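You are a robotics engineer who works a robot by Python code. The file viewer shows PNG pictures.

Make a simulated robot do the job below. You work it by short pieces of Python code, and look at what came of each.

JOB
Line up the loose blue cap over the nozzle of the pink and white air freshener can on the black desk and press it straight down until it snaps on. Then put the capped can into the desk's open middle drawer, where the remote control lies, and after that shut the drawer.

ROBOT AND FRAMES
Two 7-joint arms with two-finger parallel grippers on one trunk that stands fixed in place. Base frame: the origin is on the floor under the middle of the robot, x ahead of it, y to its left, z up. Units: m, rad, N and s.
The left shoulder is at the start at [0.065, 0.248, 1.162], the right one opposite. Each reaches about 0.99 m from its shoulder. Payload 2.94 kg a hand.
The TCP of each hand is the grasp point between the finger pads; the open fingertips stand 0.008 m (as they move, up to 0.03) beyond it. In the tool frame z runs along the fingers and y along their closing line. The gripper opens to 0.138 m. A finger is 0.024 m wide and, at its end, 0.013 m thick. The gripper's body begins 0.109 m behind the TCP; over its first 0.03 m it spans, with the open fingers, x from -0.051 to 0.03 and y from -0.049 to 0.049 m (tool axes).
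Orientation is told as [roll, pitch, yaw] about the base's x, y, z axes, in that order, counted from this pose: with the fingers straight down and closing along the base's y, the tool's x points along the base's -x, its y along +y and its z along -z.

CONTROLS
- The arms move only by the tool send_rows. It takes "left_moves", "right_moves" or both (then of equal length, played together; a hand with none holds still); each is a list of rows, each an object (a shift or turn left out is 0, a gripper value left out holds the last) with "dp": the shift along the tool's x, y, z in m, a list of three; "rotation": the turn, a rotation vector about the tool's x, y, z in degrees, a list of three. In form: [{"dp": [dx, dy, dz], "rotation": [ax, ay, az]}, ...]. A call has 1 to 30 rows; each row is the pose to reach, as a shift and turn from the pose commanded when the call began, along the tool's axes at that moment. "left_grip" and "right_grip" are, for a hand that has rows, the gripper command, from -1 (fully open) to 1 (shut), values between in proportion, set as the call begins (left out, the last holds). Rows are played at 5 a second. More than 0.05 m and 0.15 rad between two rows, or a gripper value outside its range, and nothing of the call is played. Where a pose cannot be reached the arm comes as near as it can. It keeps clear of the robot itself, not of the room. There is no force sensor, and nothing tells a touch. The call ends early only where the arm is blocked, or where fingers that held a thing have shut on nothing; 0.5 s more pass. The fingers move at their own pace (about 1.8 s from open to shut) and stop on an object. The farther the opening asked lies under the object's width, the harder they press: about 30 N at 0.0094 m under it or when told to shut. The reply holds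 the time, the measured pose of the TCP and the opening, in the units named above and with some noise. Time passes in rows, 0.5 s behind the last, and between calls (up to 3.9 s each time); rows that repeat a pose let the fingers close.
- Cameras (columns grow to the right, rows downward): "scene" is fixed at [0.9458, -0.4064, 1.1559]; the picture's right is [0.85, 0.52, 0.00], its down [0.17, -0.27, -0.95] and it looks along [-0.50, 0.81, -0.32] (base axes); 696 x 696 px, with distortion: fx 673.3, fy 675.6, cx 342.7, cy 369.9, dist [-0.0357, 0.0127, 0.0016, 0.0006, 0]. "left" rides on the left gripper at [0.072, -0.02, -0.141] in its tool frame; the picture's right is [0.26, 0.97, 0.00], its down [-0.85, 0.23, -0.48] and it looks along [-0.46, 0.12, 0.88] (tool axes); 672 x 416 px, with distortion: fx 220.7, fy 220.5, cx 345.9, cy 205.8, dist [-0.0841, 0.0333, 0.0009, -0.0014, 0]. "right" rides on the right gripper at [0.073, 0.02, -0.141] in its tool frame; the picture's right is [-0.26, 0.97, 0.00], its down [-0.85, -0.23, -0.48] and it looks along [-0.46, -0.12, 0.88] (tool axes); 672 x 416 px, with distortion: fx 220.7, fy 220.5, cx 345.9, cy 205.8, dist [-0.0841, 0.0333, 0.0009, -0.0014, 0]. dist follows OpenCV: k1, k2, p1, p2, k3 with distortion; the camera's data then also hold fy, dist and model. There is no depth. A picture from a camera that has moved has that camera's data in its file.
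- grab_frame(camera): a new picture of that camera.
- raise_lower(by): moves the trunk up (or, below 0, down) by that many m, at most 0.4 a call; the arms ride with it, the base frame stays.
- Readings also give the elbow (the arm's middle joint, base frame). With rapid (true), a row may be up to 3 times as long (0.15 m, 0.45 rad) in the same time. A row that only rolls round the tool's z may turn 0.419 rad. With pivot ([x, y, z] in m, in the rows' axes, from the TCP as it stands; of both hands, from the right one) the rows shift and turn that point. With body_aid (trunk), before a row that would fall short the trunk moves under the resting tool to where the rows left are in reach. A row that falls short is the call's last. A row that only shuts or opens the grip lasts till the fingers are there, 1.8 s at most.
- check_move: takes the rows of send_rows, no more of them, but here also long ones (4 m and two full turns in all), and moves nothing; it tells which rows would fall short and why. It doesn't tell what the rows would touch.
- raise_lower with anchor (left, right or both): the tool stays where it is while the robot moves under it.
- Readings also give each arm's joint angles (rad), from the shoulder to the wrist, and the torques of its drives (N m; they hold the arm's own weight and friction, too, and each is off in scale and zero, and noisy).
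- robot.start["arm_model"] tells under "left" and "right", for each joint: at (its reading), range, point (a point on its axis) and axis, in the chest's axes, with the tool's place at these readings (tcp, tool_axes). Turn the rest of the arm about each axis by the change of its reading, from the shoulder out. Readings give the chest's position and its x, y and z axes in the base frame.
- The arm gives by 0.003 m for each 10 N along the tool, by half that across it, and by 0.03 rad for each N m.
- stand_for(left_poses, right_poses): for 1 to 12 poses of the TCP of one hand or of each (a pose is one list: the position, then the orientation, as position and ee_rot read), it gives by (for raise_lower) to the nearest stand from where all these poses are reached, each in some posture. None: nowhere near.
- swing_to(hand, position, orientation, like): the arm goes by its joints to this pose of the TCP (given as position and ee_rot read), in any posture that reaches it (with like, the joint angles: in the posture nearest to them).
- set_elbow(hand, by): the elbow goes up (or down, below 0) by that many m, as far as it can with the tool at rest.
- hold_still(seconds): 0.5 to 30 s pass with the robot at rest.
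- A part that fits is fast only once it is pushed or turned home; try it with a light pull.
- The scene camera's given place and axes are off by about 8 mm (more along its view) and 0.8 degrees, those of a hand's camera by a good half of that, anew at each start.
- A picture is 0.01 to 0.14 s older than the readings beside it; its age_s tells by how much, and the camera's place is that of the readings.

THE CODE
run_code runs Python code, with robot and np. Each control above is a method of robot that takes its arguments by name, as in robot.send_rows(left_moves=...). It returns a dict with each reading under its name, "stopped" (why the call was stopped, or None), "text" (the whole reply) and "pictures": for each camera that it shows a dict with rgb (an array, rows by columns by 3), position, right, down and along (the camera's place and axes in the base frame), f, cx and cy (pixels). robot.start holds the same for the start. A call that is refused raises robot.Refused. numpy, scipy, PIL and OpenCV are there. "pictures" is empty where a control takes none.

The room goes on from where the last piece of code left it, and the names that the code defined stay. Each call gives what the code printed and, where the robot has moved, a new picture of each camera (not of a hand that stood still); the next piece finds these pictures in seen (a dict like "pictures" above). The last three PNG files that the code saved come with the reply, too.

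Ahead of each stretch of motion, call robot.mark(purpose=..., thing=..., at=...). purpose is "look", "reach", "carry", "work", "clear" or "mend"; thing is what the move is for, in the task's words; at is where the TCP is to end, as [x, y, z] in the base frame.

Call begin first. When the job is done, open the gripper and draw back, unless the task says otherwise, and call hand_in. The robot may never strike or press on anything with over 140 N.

Request:
begin()

```text
The code runs in /workdir/runs/start0.
clock: 0.0
left_position: [0.4365, 0.5675, 1.1386]
left_ee_rot: [0.0, 0.001, 0.001]
left_gripper_width: 0.1382
left_joint angles: [0.489, 2.039, -0.131, 1.819, 2.082, -1.707, 0.307]
left_joint torques: [7.78, 14.08, 8.23, -4.08, -1.02, -0.12, 0.11]
left_elbow: [0.0812, 0.5818, 1.3338]
right_position: [0.5101, 0.0218, 1.1954]
right_ee_rot: [0.001, 0.003, 0.0]
right_gripper_width: 0.1377
right_joint angles: [1.981, 0.656, -1.136, 1.323, -1.239, 1.887, -1.96]
right_joint torques: [25.42, 9.74, 11.28, -5.24, 1.22, -0.39, 0.11]
right_elbow: [0.4196, -0.2945, 1.3331]
trunk travel left (down, up): [-0.333, 0.401]
chest position: [0.035, 0.0004, 1.1619]
chest axes: [[0.9953, -0.0002, -0.097], [0.0002, 1.0, -0.0004], [0.097, 0.0003, 0.9953]]
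at 0 s; pictures: scene, right, left
```

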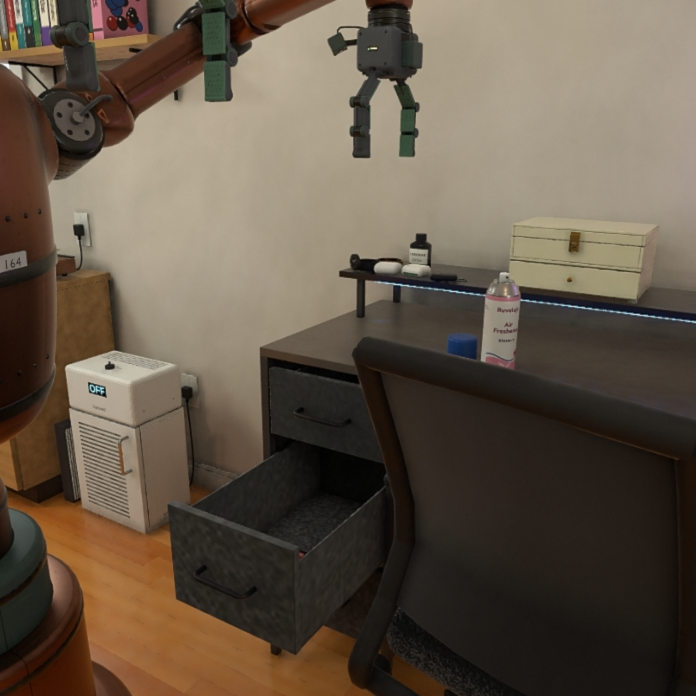

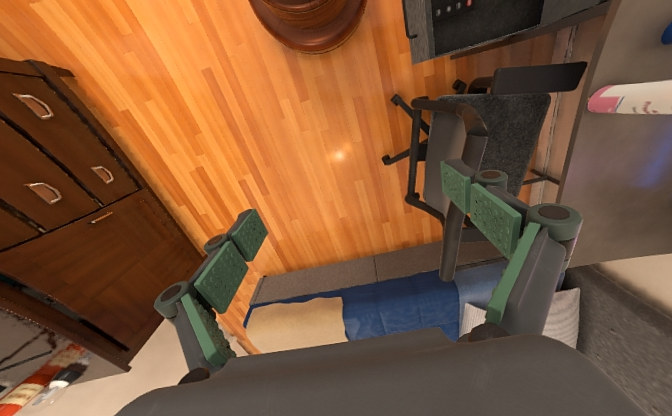

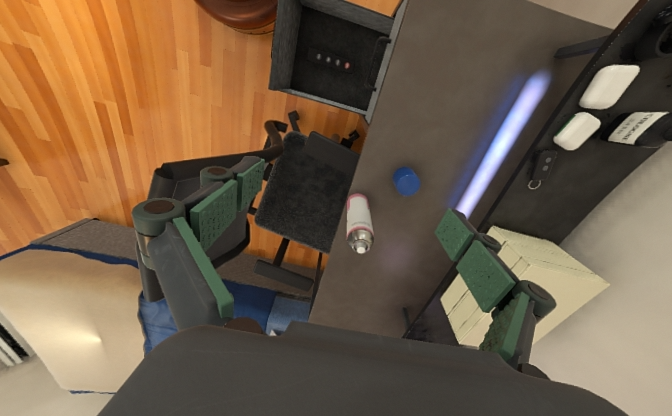

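```python
import cv2, json
from PIL import Image
S=robot.start
print(S.keys())
for k,v in S['pictures'].items():
    print(k,{a:(b if a!='rgb' else b.shape) for a,b in v.items()})
print(S['arm_model'])
import os
print(os.getcwd(), os.listdir('.'))
for k,v in S['pictures'].items():
    im=Image.fromarray(v['rgb'])
    im.resize((im.width*2,im.height*2),Image.LANCZOS).save(f's_{k}.png')
```

```text
dict_keys(['stopped', 'text', 'clock', 'left_position', 'left_ee_rot', 'left_gripper_width', 'left_joint angles', 'left_joint torques', 'left_elbow', 'right_position', 'right_ee_rot', 'right_gripper_width', 'right_joint angles', 'right_joint torques', 'right_elbow', 'trunk travel left (down, up)', 'chest position', 'chest axes', 'pictures', 'arm_model'])
scene {'position': array([ 0.9458, -0.4064,  1.1559]), 'right': array([0.8519, 0.5237, 0.    ]), 'down': array([ 0.1681, -0.2734, -0.9471]), 'along': array([-0.496 ,  0.8068, -0.321 ]), 'f': 673.3, 'cx': 342.7, 'cy': 369.9, 'fy': 675.6, 'dist': array([-0.0357,  0.0127,  0.0016,  0.0006,  0.    ]), 'model': 'radial', 'age_s': 0.038, 'rgb': (696, 696, 3)}
right {'position': array([0.4379, 0.0415, 1.337 ]), 'right': array([2.613e-01, 9.653e-01, 8.000e-04]), 'down': array([ 0.8496, -0.2304,  0.4743]), 'along': array([ 0.458 , -0.1233, -0.8804]), 'f': 220.7, 'cx': 345.9, 'cy': 205.8, 'fy': 220.5, 'dist': array([-0.0841,  0.0333,  0.0009, -0.0014,  0.    ]), 'model': 'radial', 'age_s': 0.045, 'rgb': (416, 672, 3)}
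left {'position': array([0.3629, 0.5492, 1.2795]), 'right': array([-2.614e-01,  9.652e-01,  7.000e-04]), 'down': array([0.8492, 0.2297, 0.4755]), 'along': array([ 0.4588,  0.1249, -0.8798]), 'f': 220.7, 'cx': 345.9, 'cy': 205.8, 'fy': 220.5, 'dist': array([-0.0841,  0.0333,  0.0009, -0.0014,  0.    ]), 'model': 'radial', 'age_s': 0.045, 'rgb': (416, 672, 3)}
{'left': {'at': [0.48817, 2.0382, -0.13142, 1.81793, 2.08253, -1.70623, 0.30735], 'range': [[-1.15192, 2.96706], [-0.40143, 2.56563], [-2.56563, 2.56563], [0.03491, 2.51327], [-2.86234, 2.86234], [-2.00713, 2.00713], [-3.00197, 3.00197]], 'point': [[0.0196, 0.1745, 0.0002], [0.0299, 0.2477, 0.0027], [0.0211, 0.3486, 0.0512], [0.0302, 0.5814, 0.1753], [0.1375, 0.5752, 0.2162], [0.3751, 0.567, 0.2713], [0.3804, 0.5671, 0.2165]], 'axis': [[0.0001, -0.9552, -0.2959], [0.8831, -0.1387, 0.4483], [0.0783, -0.8983, -0.4323], [0.343, 0.4315, -0.8344], [-0.9268, 0.3001, -0.2258], [-0.3014, -0.953, -0.0298], [-0.097, -0.0005, 0.9953]], 'slides': [False, False, False, False, False, False, False], 'tcp': [0.4, 0.5672, 0.0155], 'tool_axes': [[-0.9953, 0.0003, -0.097], [0.0002, 1.0, 0.0005], [0.097, 0.0005, -0.9953]]}, 'right': {'at': [1.98165, 0.65712, -1.13534, 1.32244, -1.23901, 1.88722, -1.9607], 'range': [[-1.15192, 2.96706], [-0.40143, 2.56563], [-2.56563, 2.56563], [0.03491, 2.51327], [-2.86234, 2.86234], [-2.00713, 2.00713], [-3.00197, 3.00197]], 'point': [[0.0196, -0.1754, 0.0001], [0.0397, -0.2403, 0.0292], [0.1361, -0.2654, 0.081], [0.3651, -0.2934, 0.2094], [0.4269, -0.2106, 0.2599], [0.444, 0.0208, 0.3353], [0.4493, 0.0208, 0.2806]], 'axis': [[-0.0001, -0.9554, 0.2952], [0.3996, -0.2706, -0.8758], [0.8588, -0.2235, 0.4609], [-0.4975, -0.1496, 0.8545], [0.3294, 0.8787, 0.3456], [-0.9208, 0.3799, -0.0884], [0.0961, 0.0013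, -0.9954]], 'slides': [False, False, False, False, False, False, False], 'tcp': [0.4687, 0.0211, 0.0795], 'tool_axes': [[-0.9954, -0.0003, -0.0961], [-0.0004, 1.0, 0.0013], [0.0961, 0.0013, -0.9954]]}}
/workdir/runs/start0 ['now.json', '.link', '.new', '.mark', '.shown', 'printed.txt', 'pics']
at 0 s; pictures: s_scene.png, s_right.png, s_left.png
```

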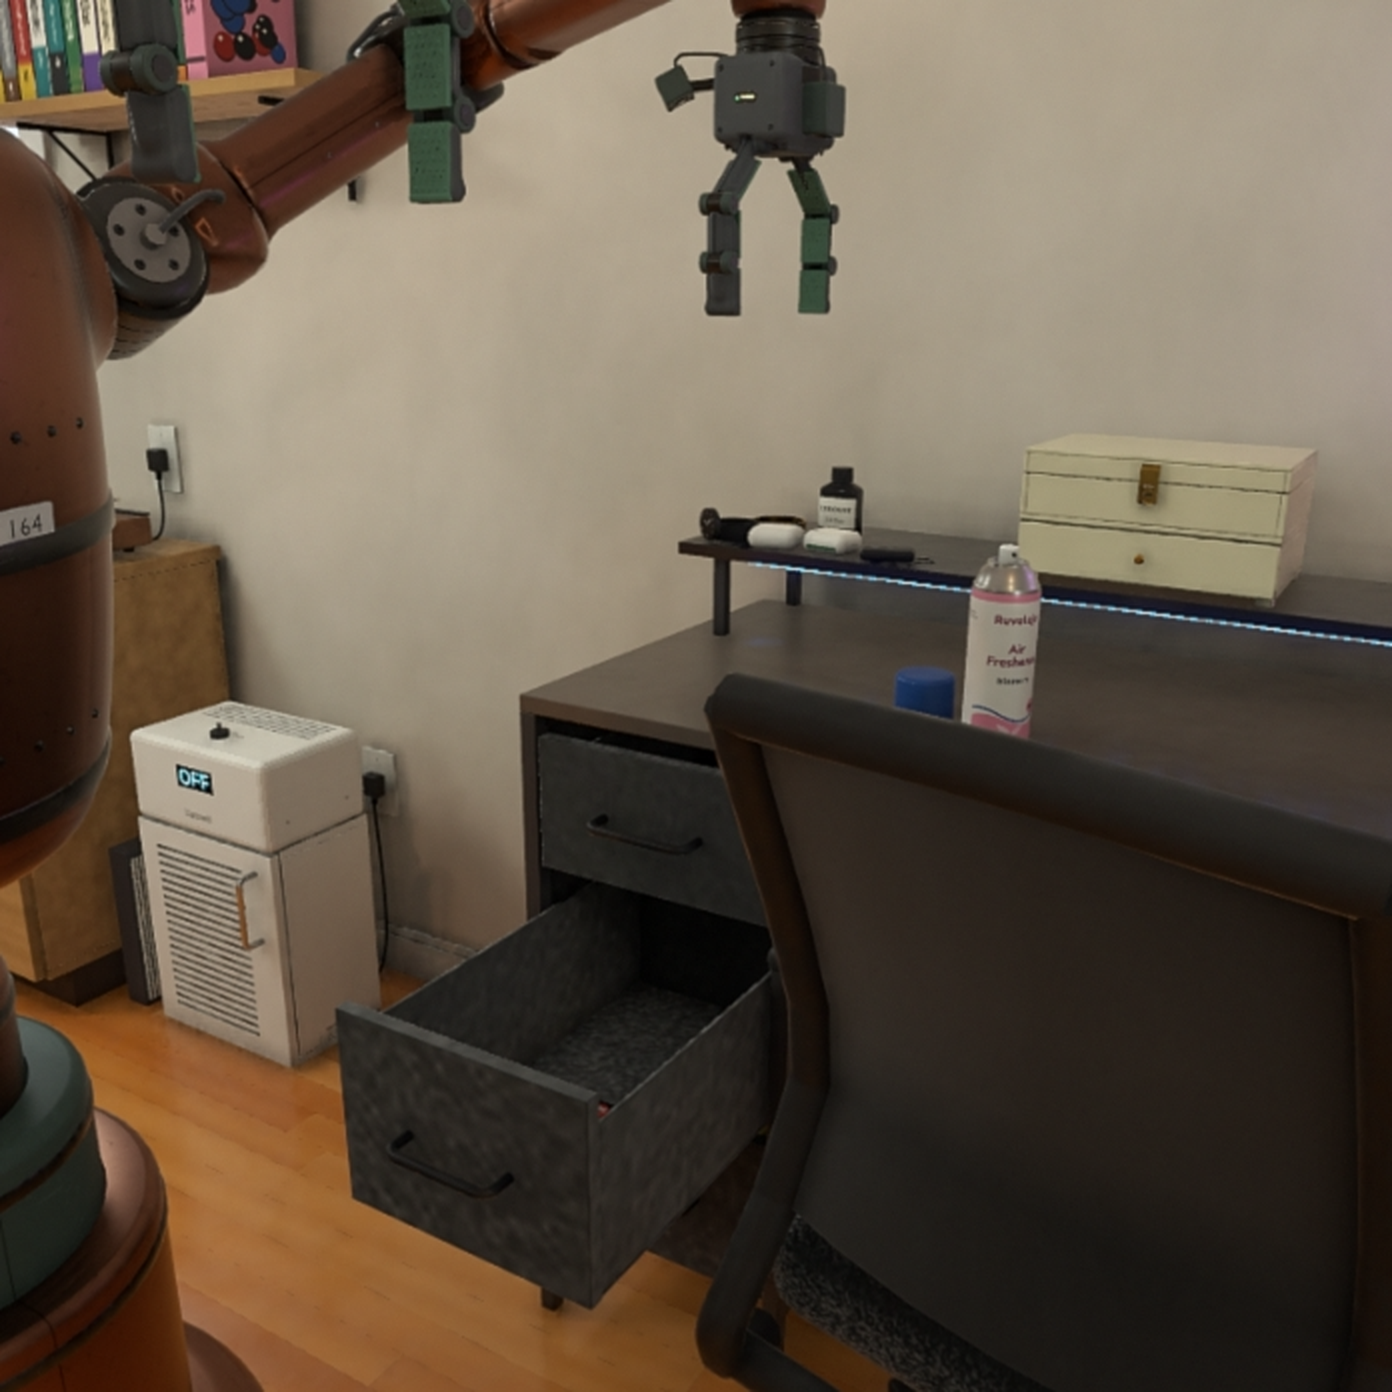

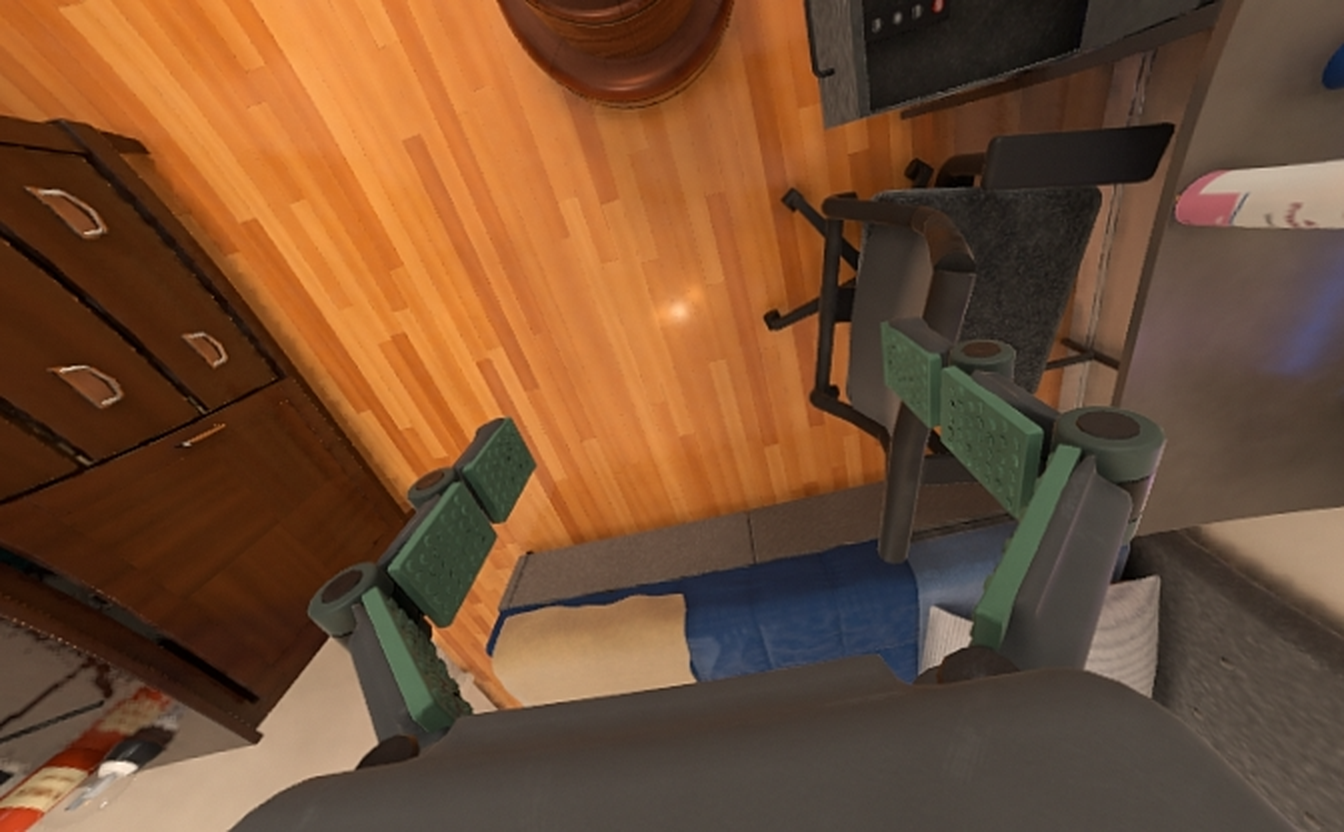

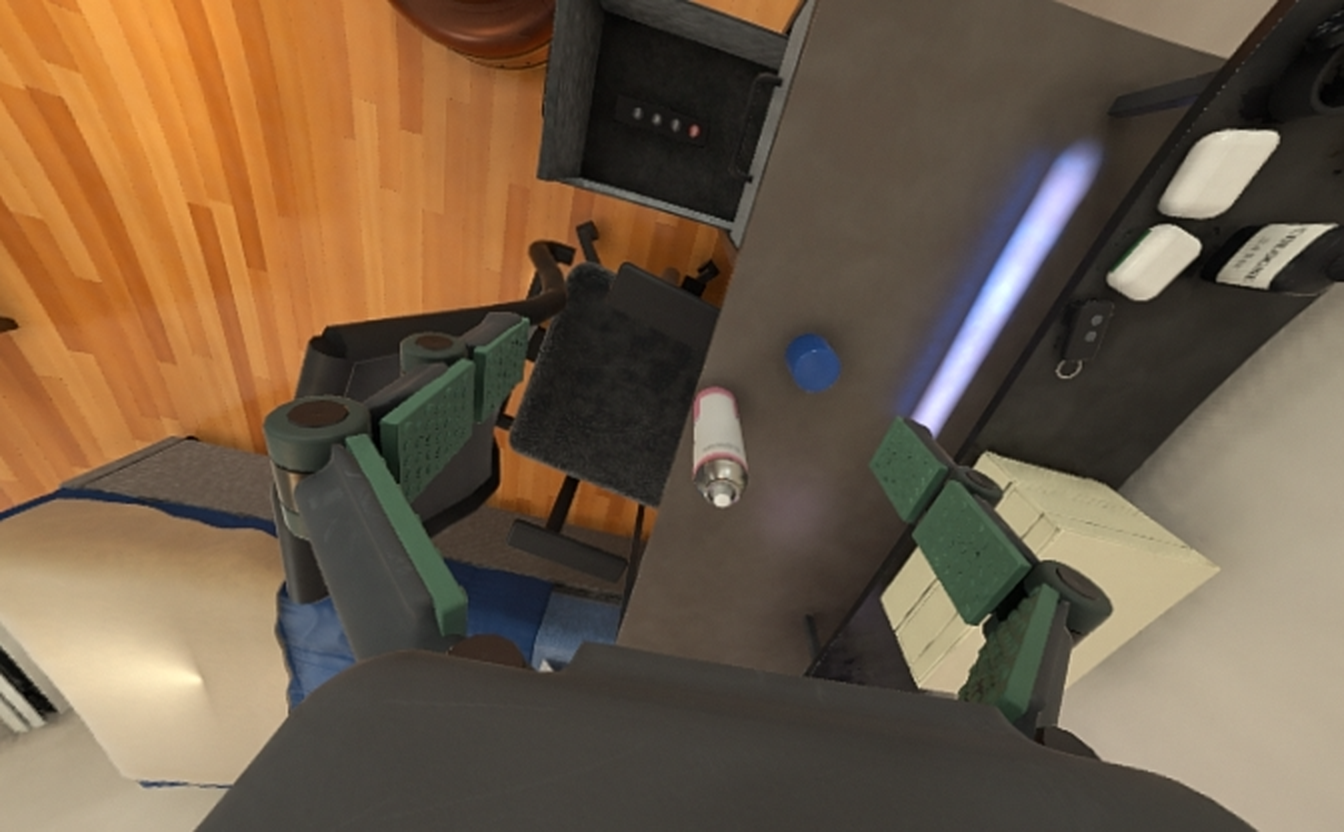

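```python
from scipy.spatial.transform import Rotation as Rot
from scipy.optimize import least_squares
from PIL import ImageDraw
def Kof(c): return np.array([[c['f'],0,c['cx']],[0,c.get('fy',c['f']),c['cy']],[0,0,1.]])
def Rof(c): return np.array([c['right'],c['down'],c['along']],float)
def ray(c,uv):
    p=cv2.undistortPointsIter(np.array([[uv]],float),Kof(c),np.array(c['dist'],float),None,None,(cv2.TERM_CRITERIA_COUNT|cv2.TERM_CRITERIA_EPS,100,1e-10))[0,0]
    d=Rof(c).T@np.array([p[0],p[1],1.]); return np.array(c['position'],float),d/np.linalg.norm(d)
def proj(c,P):
    P=np.atleast_2d(np.array(P,float)); q=(P-c['position'])@Rof(c).T
    uv,_=cv2.projectPoints(q,np.zeros(3),np.zeros(3),Kof(c),np.array(c['dist'],float)); return uv[:,0,:]
def tri(obs):
    A=np.zeros((3,3));b=np.zeros(3);rs=[ray(c,uv) for c,uv in obs]
    for o,d in rs:
        M=np.eye(3)-np.outer(d,d);A+=M;b+=M@o
    P=np.linalg.solve(A,b)
    return P,[float(np.linalg.norm(np.cross(P-o,d))) for o,d in rs]
def onz(c,uv,z):
    o,d=ray(c,uv); return o+d*(z-o[2])/d[2]
def onplane(c,uv,p,n):
    o,d=ray(c,uv); n=np.array(n,float); return o+d*((np.array(p)-o)@n)/(d@n)
def crop(c,box,s,name,gain=1.0,pts=None,grid=10,gamma=1.0):
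    a=c['rgb'].astype(float)/255
    a=np.clip((a*gain)**gamma,0,1)
    im=Image.fromarray((a*255).astype(np.uint8)).crop(box)
    im=im.resize((im.width*s,im.height*s),Image.BICUBIC)
    d=ImageDraw.Draw(im)
    if grid:
        for x in range((box[0]//grid+1)*grid,box[2],grid):
            X=(x-box[0]+.5)*s; d.line([X,0,X,6],fill=(255,255,0)); d.text((X-8,8),str(x),fill=(255,255,0))
        for y in range((box[1]//grid+1)*grid,box[3],grid):
            Y=(y-box[1]+.5)*s; d.line([0,Y,6,Y],fill=(255,255,0)); d.text((8,Y-5),str(y),fill=(255,255,0))
    if pts is not None:
        for u,v in pts:
            X=(u-box[0]+.5)*s;Y=(v-box[1]+.5)*s; d.ellipse([X-1.2,Y-1.2,X+1.2,Y+1.2],fill=(0,255,0))
    im.save(name)
P0=S['pictures']
crop(P0['scene'],(430,260,550,380),9,'a.png')
crop(P0['left'],(330,155,440,265),9,'b.png')
crop(P0['left'],(255,0,415,135),7,'c.png',gamma=0.55)
```

```text
at 0 s; pictures: a.png, b.png, c.png
```

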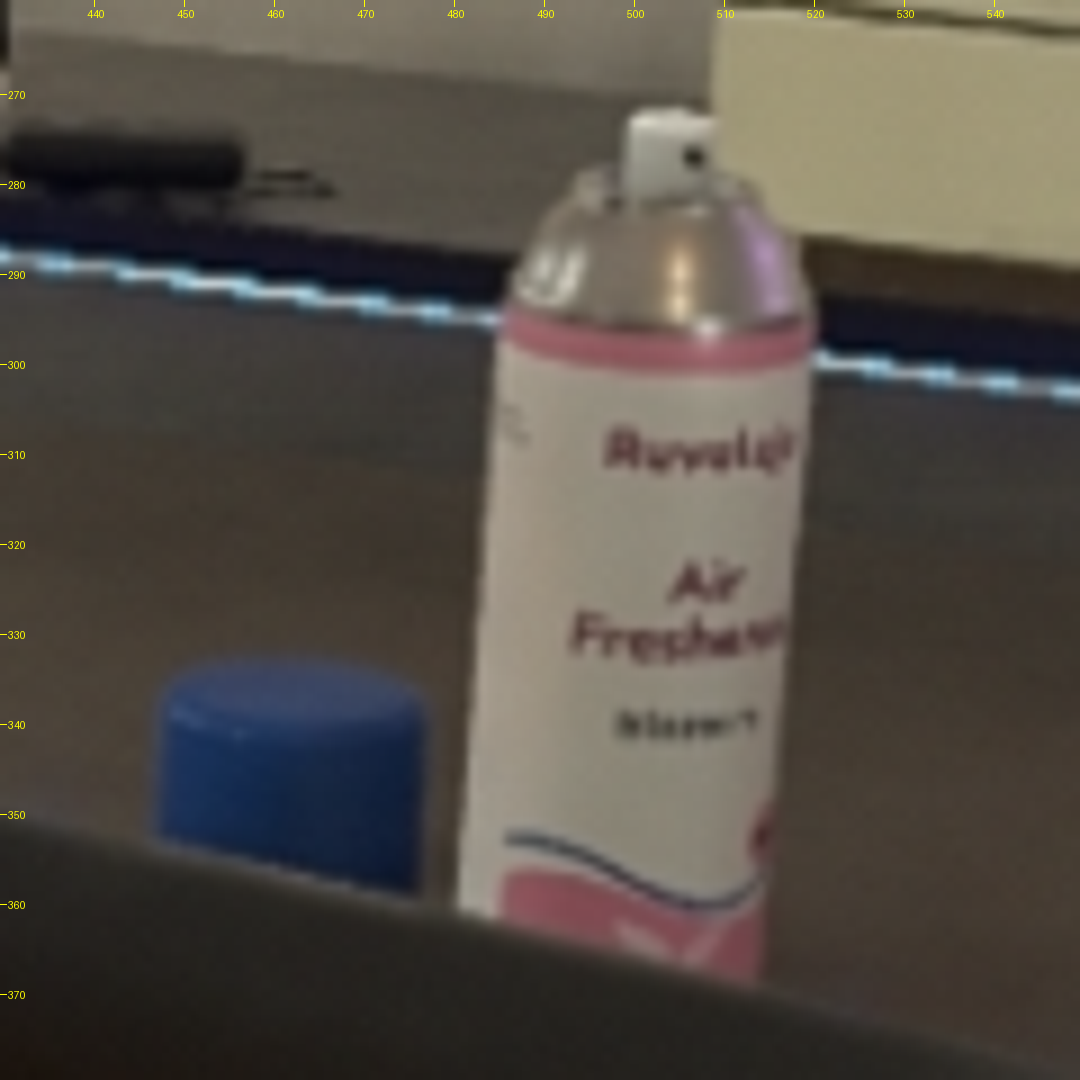

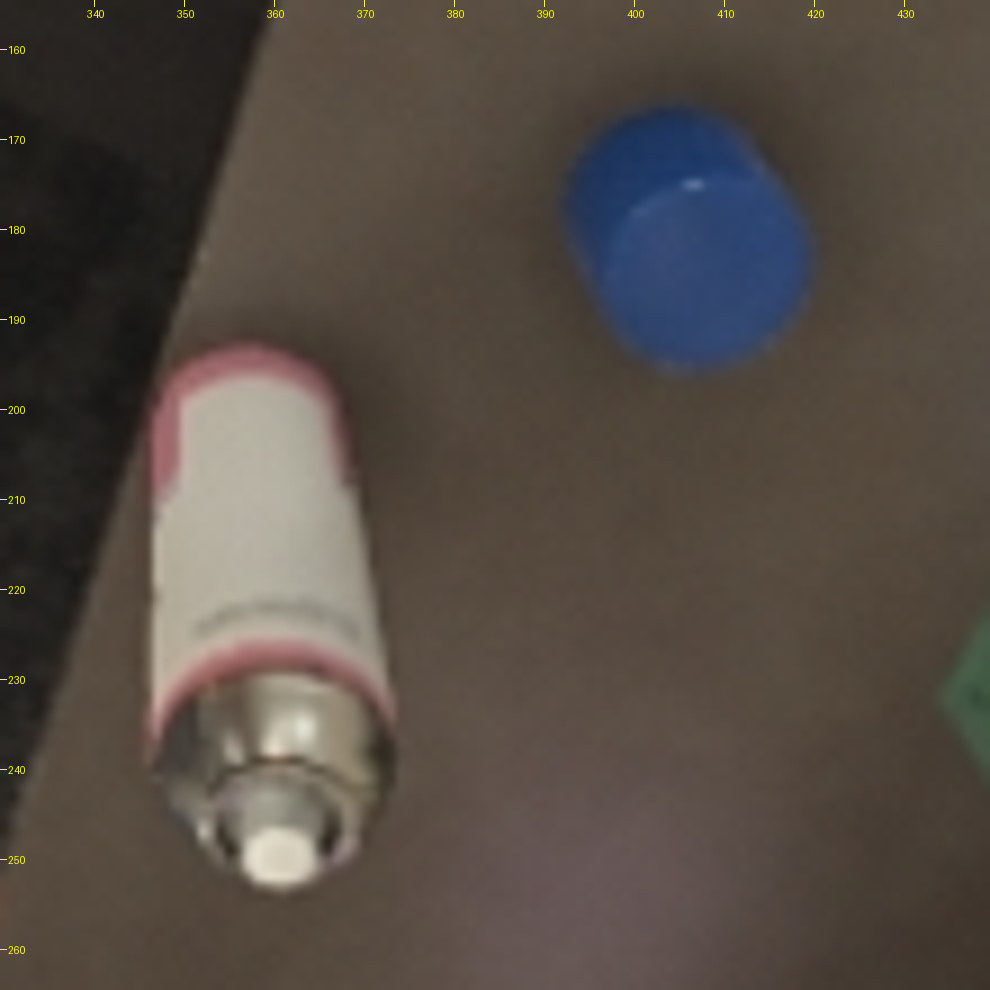

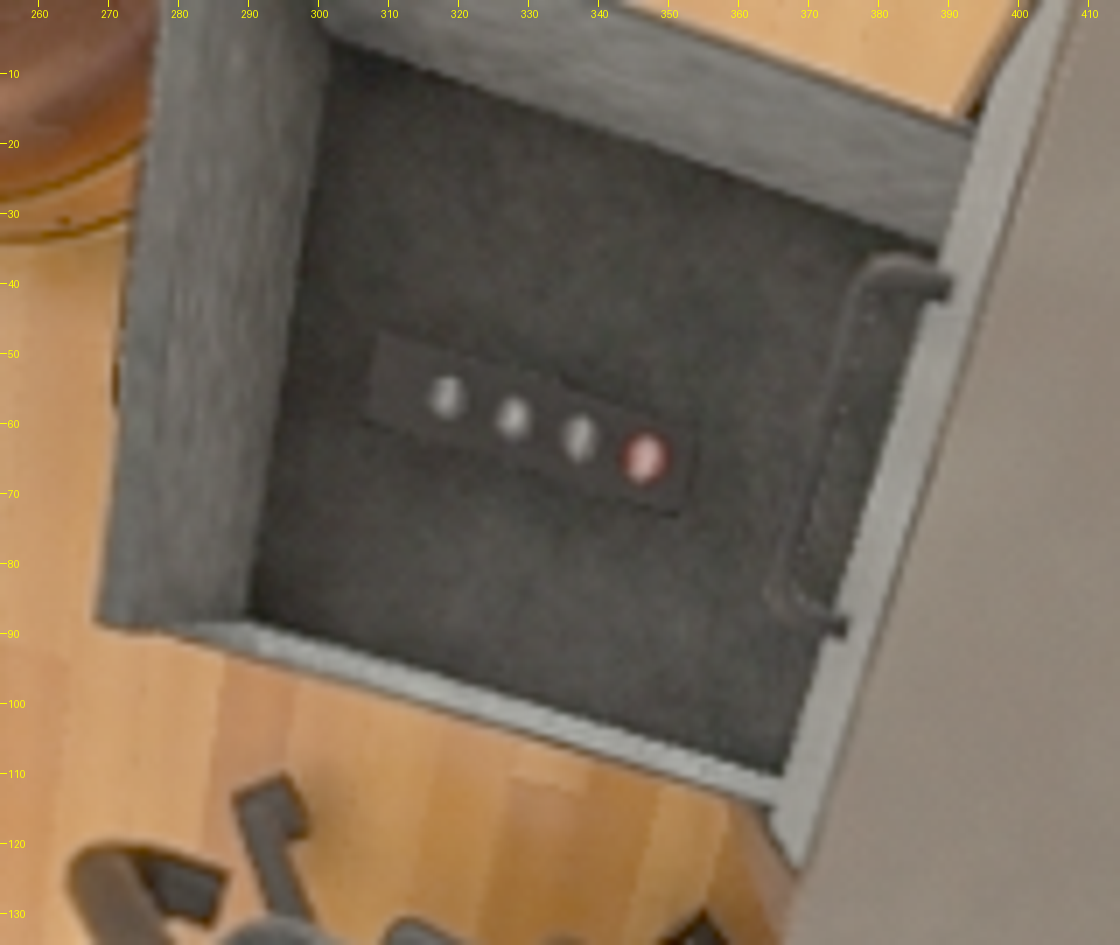

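```python
sc,L,Rr=P0['scene'],P0['left'],P0['right']
print('nozzle top',tri([(sc,(504,272.7)),(L,(360.5,249.7))]))
print('cap top',tri([(sc,(462.2,337.2)),(L,(408,185))]))
crop(sc,(155,330,405,670),4,'a.png',gamma=0.55,grid=20)
crop(Rr,(390,0,672,140),5,'b.png',gamma=0.6,grid=20)
crop(Rr,(370,50,600,300),5,'c.png',gamma=0.6,grid=20)
```

```text
nozzle top (array([0.60786368, 0.64309124, 0.95950237]), [0.0035436724339068027, 0.0035436724339065325])
cap top (array([0.51015509, 0.73499392, 0.8152602 ]), [0.005609064766776502, 0.005609064766776295])
at 0 s; pictures: a.png, b.png, c.png
```

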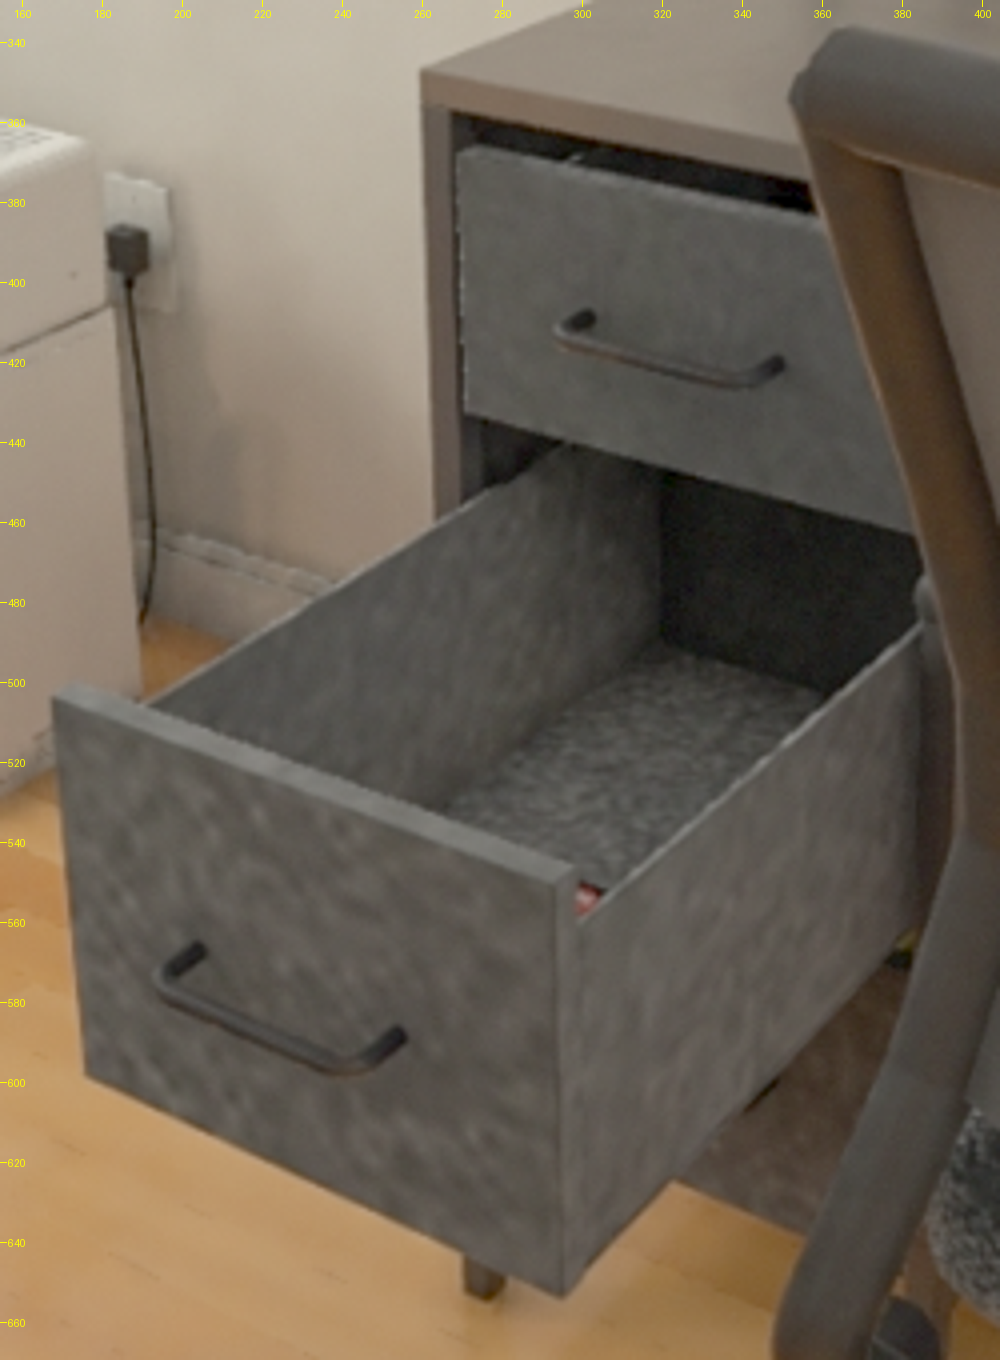

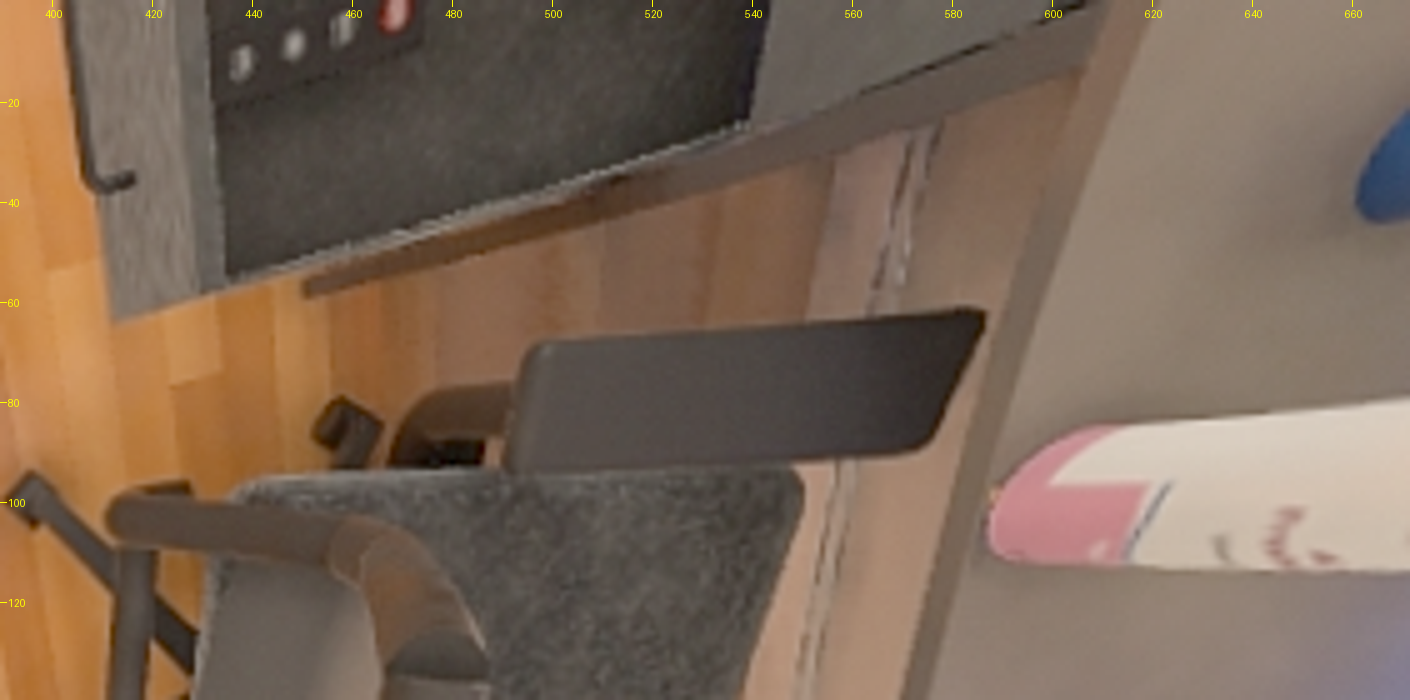

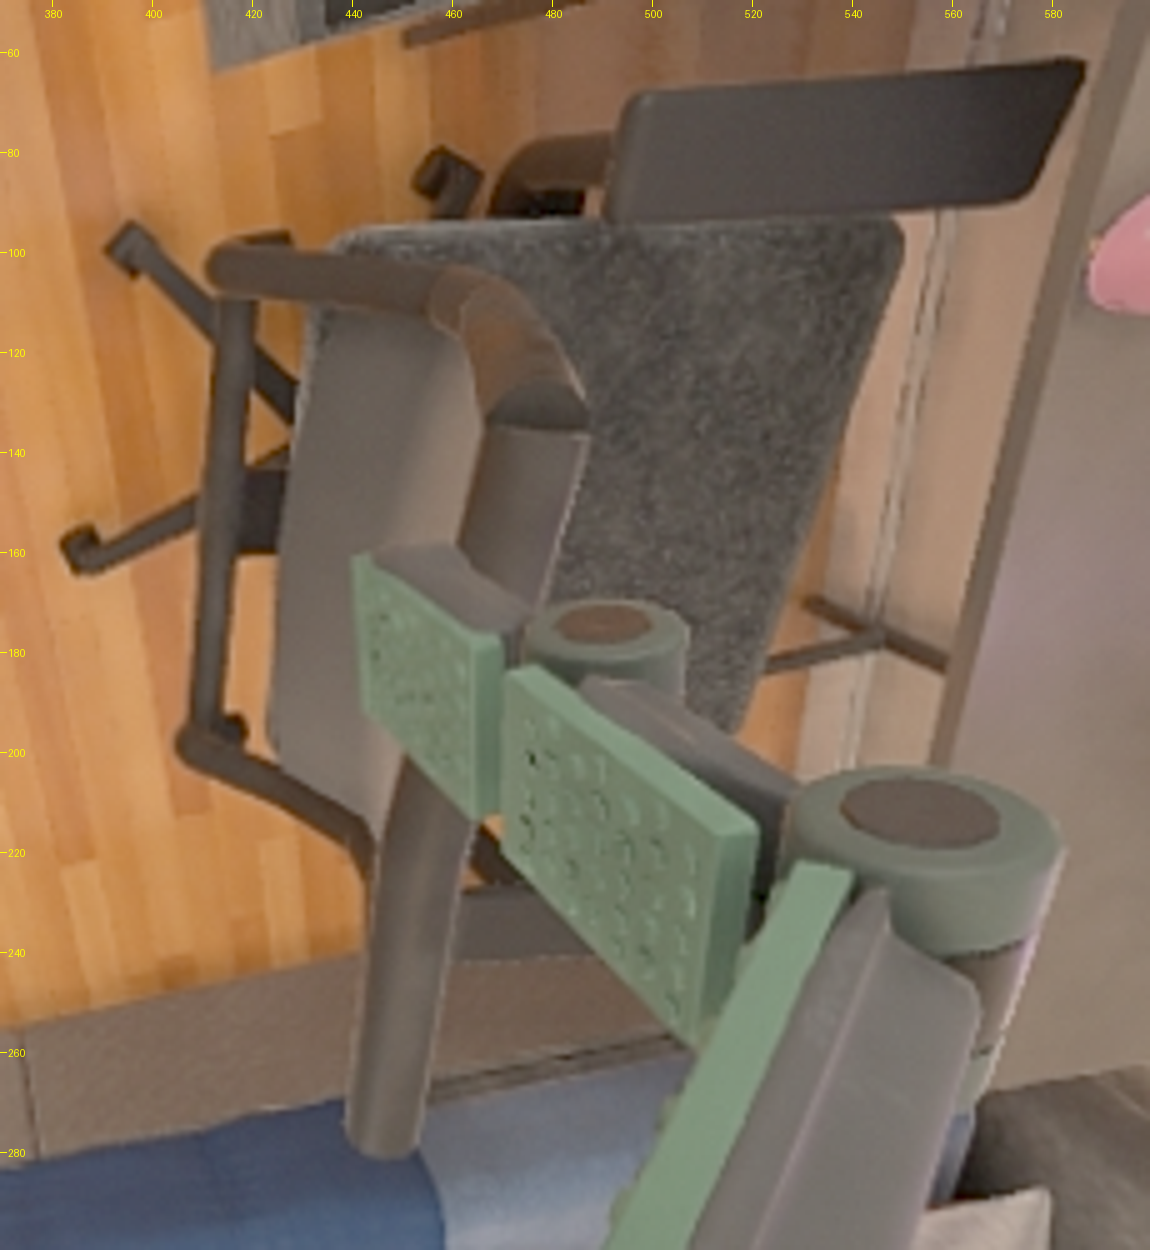

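```python
np.set_printoptions(precision=4,suppress=True,linewidth=160)
pts={
'front top outer +x corner':[(sc,(293.5,549.5)),(L,(268.3,88.5)),(Rr,(429,58))],
'front bottom +x':[(sc,(295.5,653.5)),(Rr,(412.3,64))],
'red button':[(sc,(301,554)),(L,(346.7,65)),(Rr,(468.5,1.5))],
'handle foot +x':[(sc,(254,588.5)),(Rr,(415.5,35.3))],
'top handle foot -x':[(sc,(301.5,409)),(L,(389.3,40.3))],
'top handle foot +x':[(sc,(348.5,420)),(L,(374.7,89))],
'chair top -x':[(sc,(361,347)),(Rr,(477,133)),(L,(162,176))],
'armrest back':[(L,(312,132)),(Rr,(496,69))],
}
for k,v in pts.items(): print(k,*tri(v))
for z in (0.54,0.55,0.56,0.57,0.58):
    print(z,'front top corners',onz(sc,(167.5,504),z),onz(sc,(293.5,549.5),z),onz(sc,(297.5,546),z), onz(L,(268.3,88.5),z))
for z in (0.75,0.76,0.77):
    print(z,'desk',onz(sc,(259.5,347),z),onz(sc,(355,366),z),onz(L,(359.5,155),z),onz(L,(330,252),z),onz(L,(409,0),z),onz(Rr,(620,0),z),onz(Rr,(574,140),z),onz(Rr,(560,200),z))
    print('can base',onz(L,(357,203),z),'cap base',onz(L,(403.5,177),z))
```

```text
front top outer +x corner [0.4147 0.3192 0.5541] [0.006147048057171363, 0.007835961555221576, 0.006963034858494072]
front bottom +x [0.4144 0.3113 0.3668] [0.0005535879949121423, 0.0005535879949121931]
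red button [0.2801 0.5263 0.3809] [0.0054578763730337, 0.008129430510045384, 0.005966571637610337]
handle foot +x [0.3377 0.3059 0.4663] [0.00019186192371836066, 0.00019186192371846225]
top handle foot -x [0.2261 0.6184 0.6494] [0.006031795695735333, 0.006031795695735476]
top handle foot +x [0.3368 0.6174 0.6514] [0.006291003610023094, 0.006291003610023024]
chair top -x [0.5687 0.2629 0.923 ] [0.007573677747941992, 0.002236094637780472, 0.008753143794164722]
armrest back [0.4954 0.4828 0.6112] [0.0035011048479238246, 0.003501104847923889]
0.54 front top corners [0.1177 0.3378 0.54  ] [0.3938 0.3412 0.54  ] [0.3936 0.3526 0.54  ] [0.4195 0.3221 0.54  ]
0.55 front top corners [0.1311 0.3258 0.55  ] [0.4028 0.329  0.55  ] [0.4025 0.3403 0.55  ] [0.4187 0.3251 0.55  ]
0.56 front top corners [0.1445 0.3137 0.56  ] [0.4117 0.3169 0.56  ] [0.4115 0.3279 0.56  ] [0.4179 0.3282 0.56  ]
0.57 front top corners [0.158  0.3016 0.57  ] [0.4207 0.3047 0.57  ] [0.4205 0.3156 0.57  ] [0.4172 0.3313 0.57  ]
0.58 front top corners [0.1714 0.2895 0.58  ] [0.4297 0.2926 0.58  ] [0.4294 0.3033 0.58  ] [0.4164 0.3343 0.58  ]
0.75 desk [0.0927 0.6494 0.75  ] [0.3265 0.6458 0.75  ] [0.4944 0.6196 0.75  ] [0.8084 0.6195 0.75  ] [0.1825 0.6243 0.75  ] [0.4309 0.62   0.75  ] [0.7085 0.6166 0.75  ] [0.8992 0.6168 0.75  ]
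can base [0.6228 0.6511 0.75  ] cap base [0.5192 0.7451 0.75  ]
0.76 desk [0.1137 0.6234 0.76  ] [0.3418 0.6199 0.76  ] [0.4919 0.6182 0.76  ] [0.8    0.6181 0.76  ] [0.1859 0.6229 0.76  ] [0.431  0.6101 0.76  ] [0.7039 0.6069 0.76  ] [0.8914 0.607  0.76  ]
can base [0.6179 0.6492 0.76  ] cap base [0.5162 0.7414 0.76  ]
0.77 desk [0.1347 0.5974 0.77  ] [0.357 0.594 0.77 ] [0.4894 0.6169 0.77  ] [0.7916 0.6168 0.77  ] [0.1893 0.6214 0.77  ] [0.4311 0.6003 0.77  ] [0.6993 0.5971 0.77  ] [0.8835 0.5972 0.77  ]
can base [0.613  0.6473 0.77  ] cap base [0.5133 0.7377 0.77  ]
at 0 s; pictures: none, as the robot has not moved
```

```python
def avg(cam,n=6):
    fr=[robot.grab_frame(camera=cam) for _ in range(n)]
    ps=[f['pictures'][cam] for f in fr]
    c=dict(ps[0]); c['rgb']=np.mean([p['rgb'].astype(float) for p in ps],0)
    for k in ('position','right','down','along'): c[k]=np.mean([p[k] for p in ps],0)
    c['sd']=np.std([p['position'] for p in ps],0)
    return c,fr
L0,fr=avg('left'); print(fr[0].keys()); print(fr[0]['text']); print(L0['position'],L0['sd'])
print(np.std([f['pictures']['left']['rgb'].astype(float) for f in fr],0).mean())
S0,_=avg('scene'); R0,_=avg('right')
crop(L0,(180,145,280,260),9,'a.png',gamma=0.7)
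crop(L0,(425,200,530,320),9,'b.png',gamma=0.7)
crop(S0,(320,0,440,170),7,'c.png',gamma=0.7)
```

```text
dict_keys(['stopped', 'text', 'taken', 'pictures'])
taken
[0.3629 0.5492 1.2795] [0. 0. 0.]
3.2704596523407483
at 0 s; pictures: a.png, b.png, c.png
```

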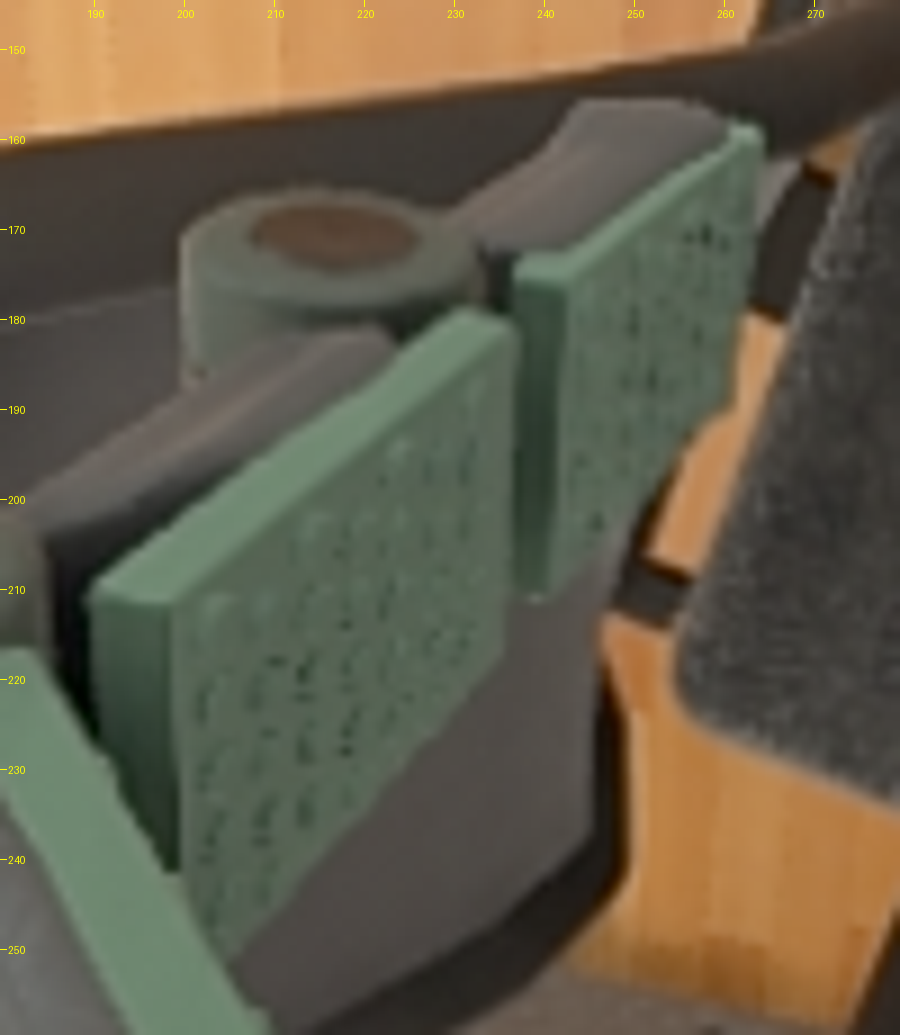

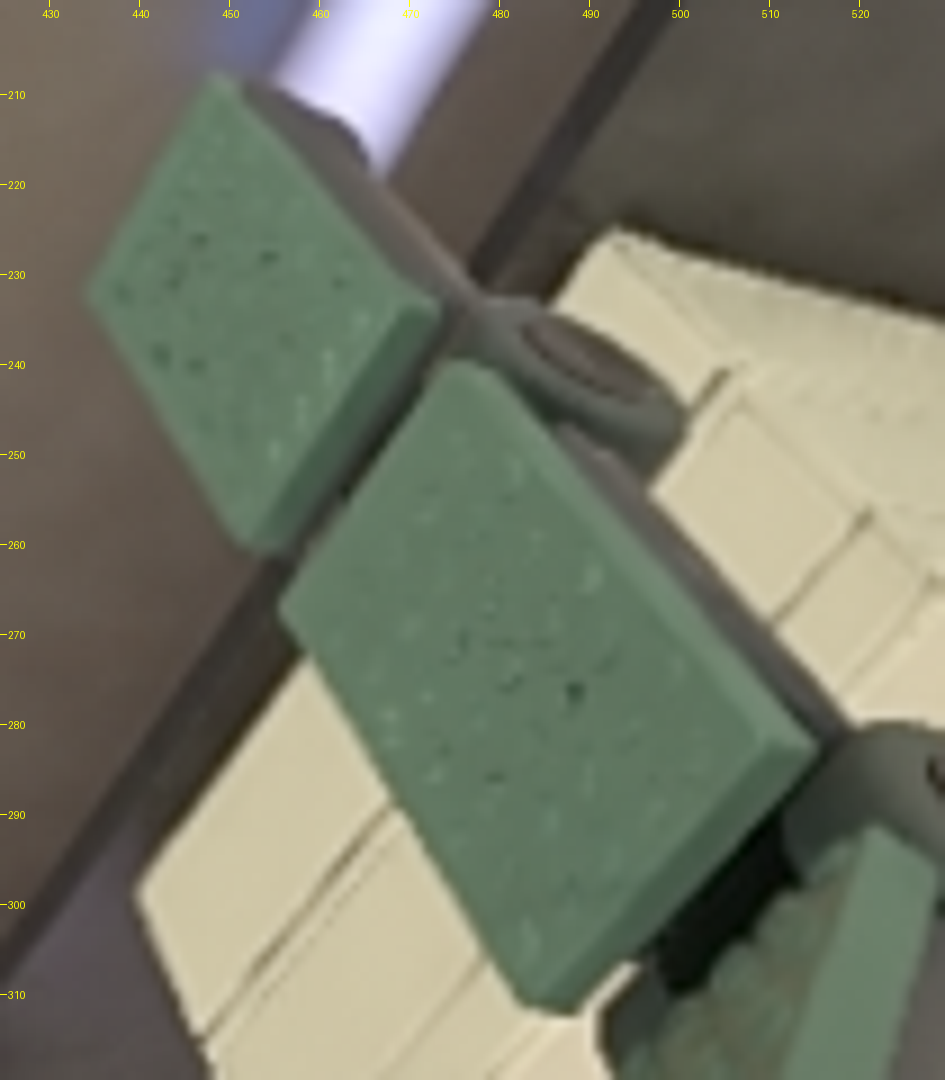

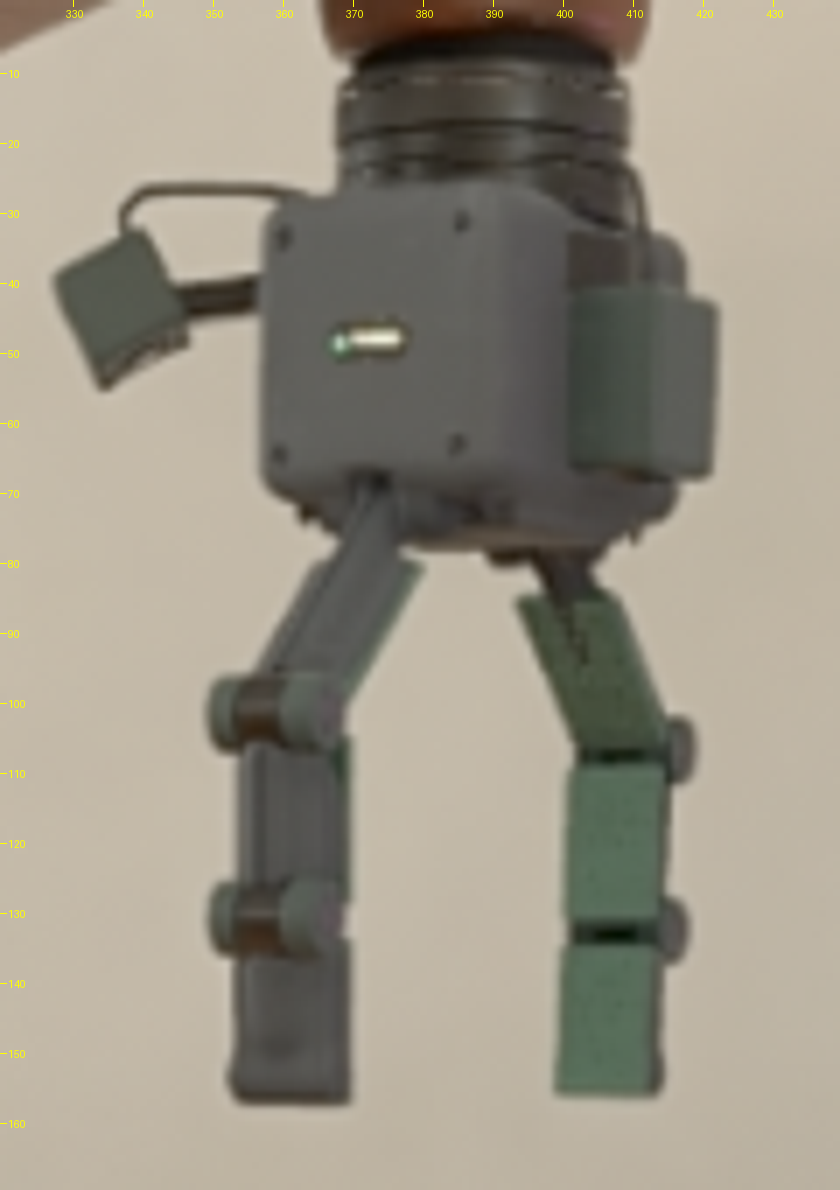

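```python
RB=np.diag([-1.,1,-1])
def Rtool(rpy): return Rot.from_euler('xyz',rpy).as_matrix()@RB
def rpy_of(R): return Rot.from_matrix(R@RB.T).as_euler('xyz')
p0=np.array(S['left_position']);R0t=Rtool(S['left_ee_rot'])
print('cam in tool',R0t.T@(L['position']-p0)); print((Rof(L)@R0t))
# nominal mount
a=np.radians(15.2); b=np.radians(28.45)
right=np.array([np.sin(a),np.cos(a),0]); along=np.array([-np.sin(b)*np.cos(a),np.sin(b)*np.sin(a),np.cos(b)]); down=np.cross(along,right)
Rm=np.array([right,down,along]); print(Rm)
pm=np.array([0.0725,-0.0197,-0.141])
def camtool(e):
    Rc=Rot.from_rotvec(e[3:6]).as_matrix()@Rm
    c=dict(L); c['position']=pm+e[:3]; c['right'],c['down'],c['along']=Rc; return c
fobs=[(-1,+1,0,(264.3,159.8)),(-1,-1,0,(260.8,189.5)),(-1,1,1,(242.5,175.5)),(-1,-1,1,(240.5,211.3)),(-1,1,2,(236.5,180.8)),(-1,-1,2,(235.3,217.5)),(-1,1,3,(198.5,211.3)),
(1,1,0,(448,207.5)),(1,-1,0,(433.8,232)),(1,1,1,(468.3,233)),(1,-1,1,(451,260.5)),(1,1,2,(474.3,239.3)),(1,-1,2,(455.3,266.8)),(1,1,3,(509.5,282)),(1,-1,3,(482.5,311.5))]
def fres(x):
    c=camtool(x[:6]); r=[]
    for sy,sx,k,uv in fobs:
        r+=list((proj(c,[sx*x[10],sy*x[11],x[6+k]])[0]-uv)/0.5)
    r+=list(x[:3]/0.003)+list(x[3:6]/0.005)+[(x[6]-0.0075)/0.001,(x[11]-0.069)/0.0005]
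    return np.array(r)
f=least_squares(fres,np.r_[np.zeros(6),0.008,-0.025,-0.03,-0.06,0.011,0.069],x_scale=0.001)
print(f.x,np.sqrt(np.diag(np.linalg.inv(f.jac.T@f.jac)))); print(f.fun)
efing=f.x.copy()
```

```text
cam in tool [ 0.0738 -0.0182 -0.1408]
[[ 0.2604  0.9655 -0.0004]
 [-0.849   0.2289 -0.4763]
 [-0.4598  0.1244  0.8793]]
[[ 0.2622  0.965   0.    ]
 [-0.8485  0.2305 -0.4764]
 [-0.4597  0.1249  0.8792]]
[-0.0067 -0.0049  0.0023 -0.0147  0.0061  0.0072  0.0072 -0.0264 -0.0334 -0.0668  0.0115  0.0693] [0.0006 0.0005 0.0014 0.0029 0.0032 0.0011 0.001  0.001  0.001  0.0011 0.0001 0.0005]
[-1.662  -1.4825 -1.1049 -1.0506  0.1351  0.9957 -0.0793  0.2393  0.8225 -0.3611 -0.1332 -0.2165  0.9421  1.2746 -0.6341 -0.1905  1.1597 -0.5229  0.846
 -0.735   0.4389 -1.0025 -0.2014 -0.1097  0.4495  0.9474 -0.9265 -1.0675 -0.6367  2.0223 -2.2214 -1.6294  0.7787 -2.9434  1.216   1.4379 -0.2596  0.5289]
at 0 s; pictures: none, as the robot has not moved
```

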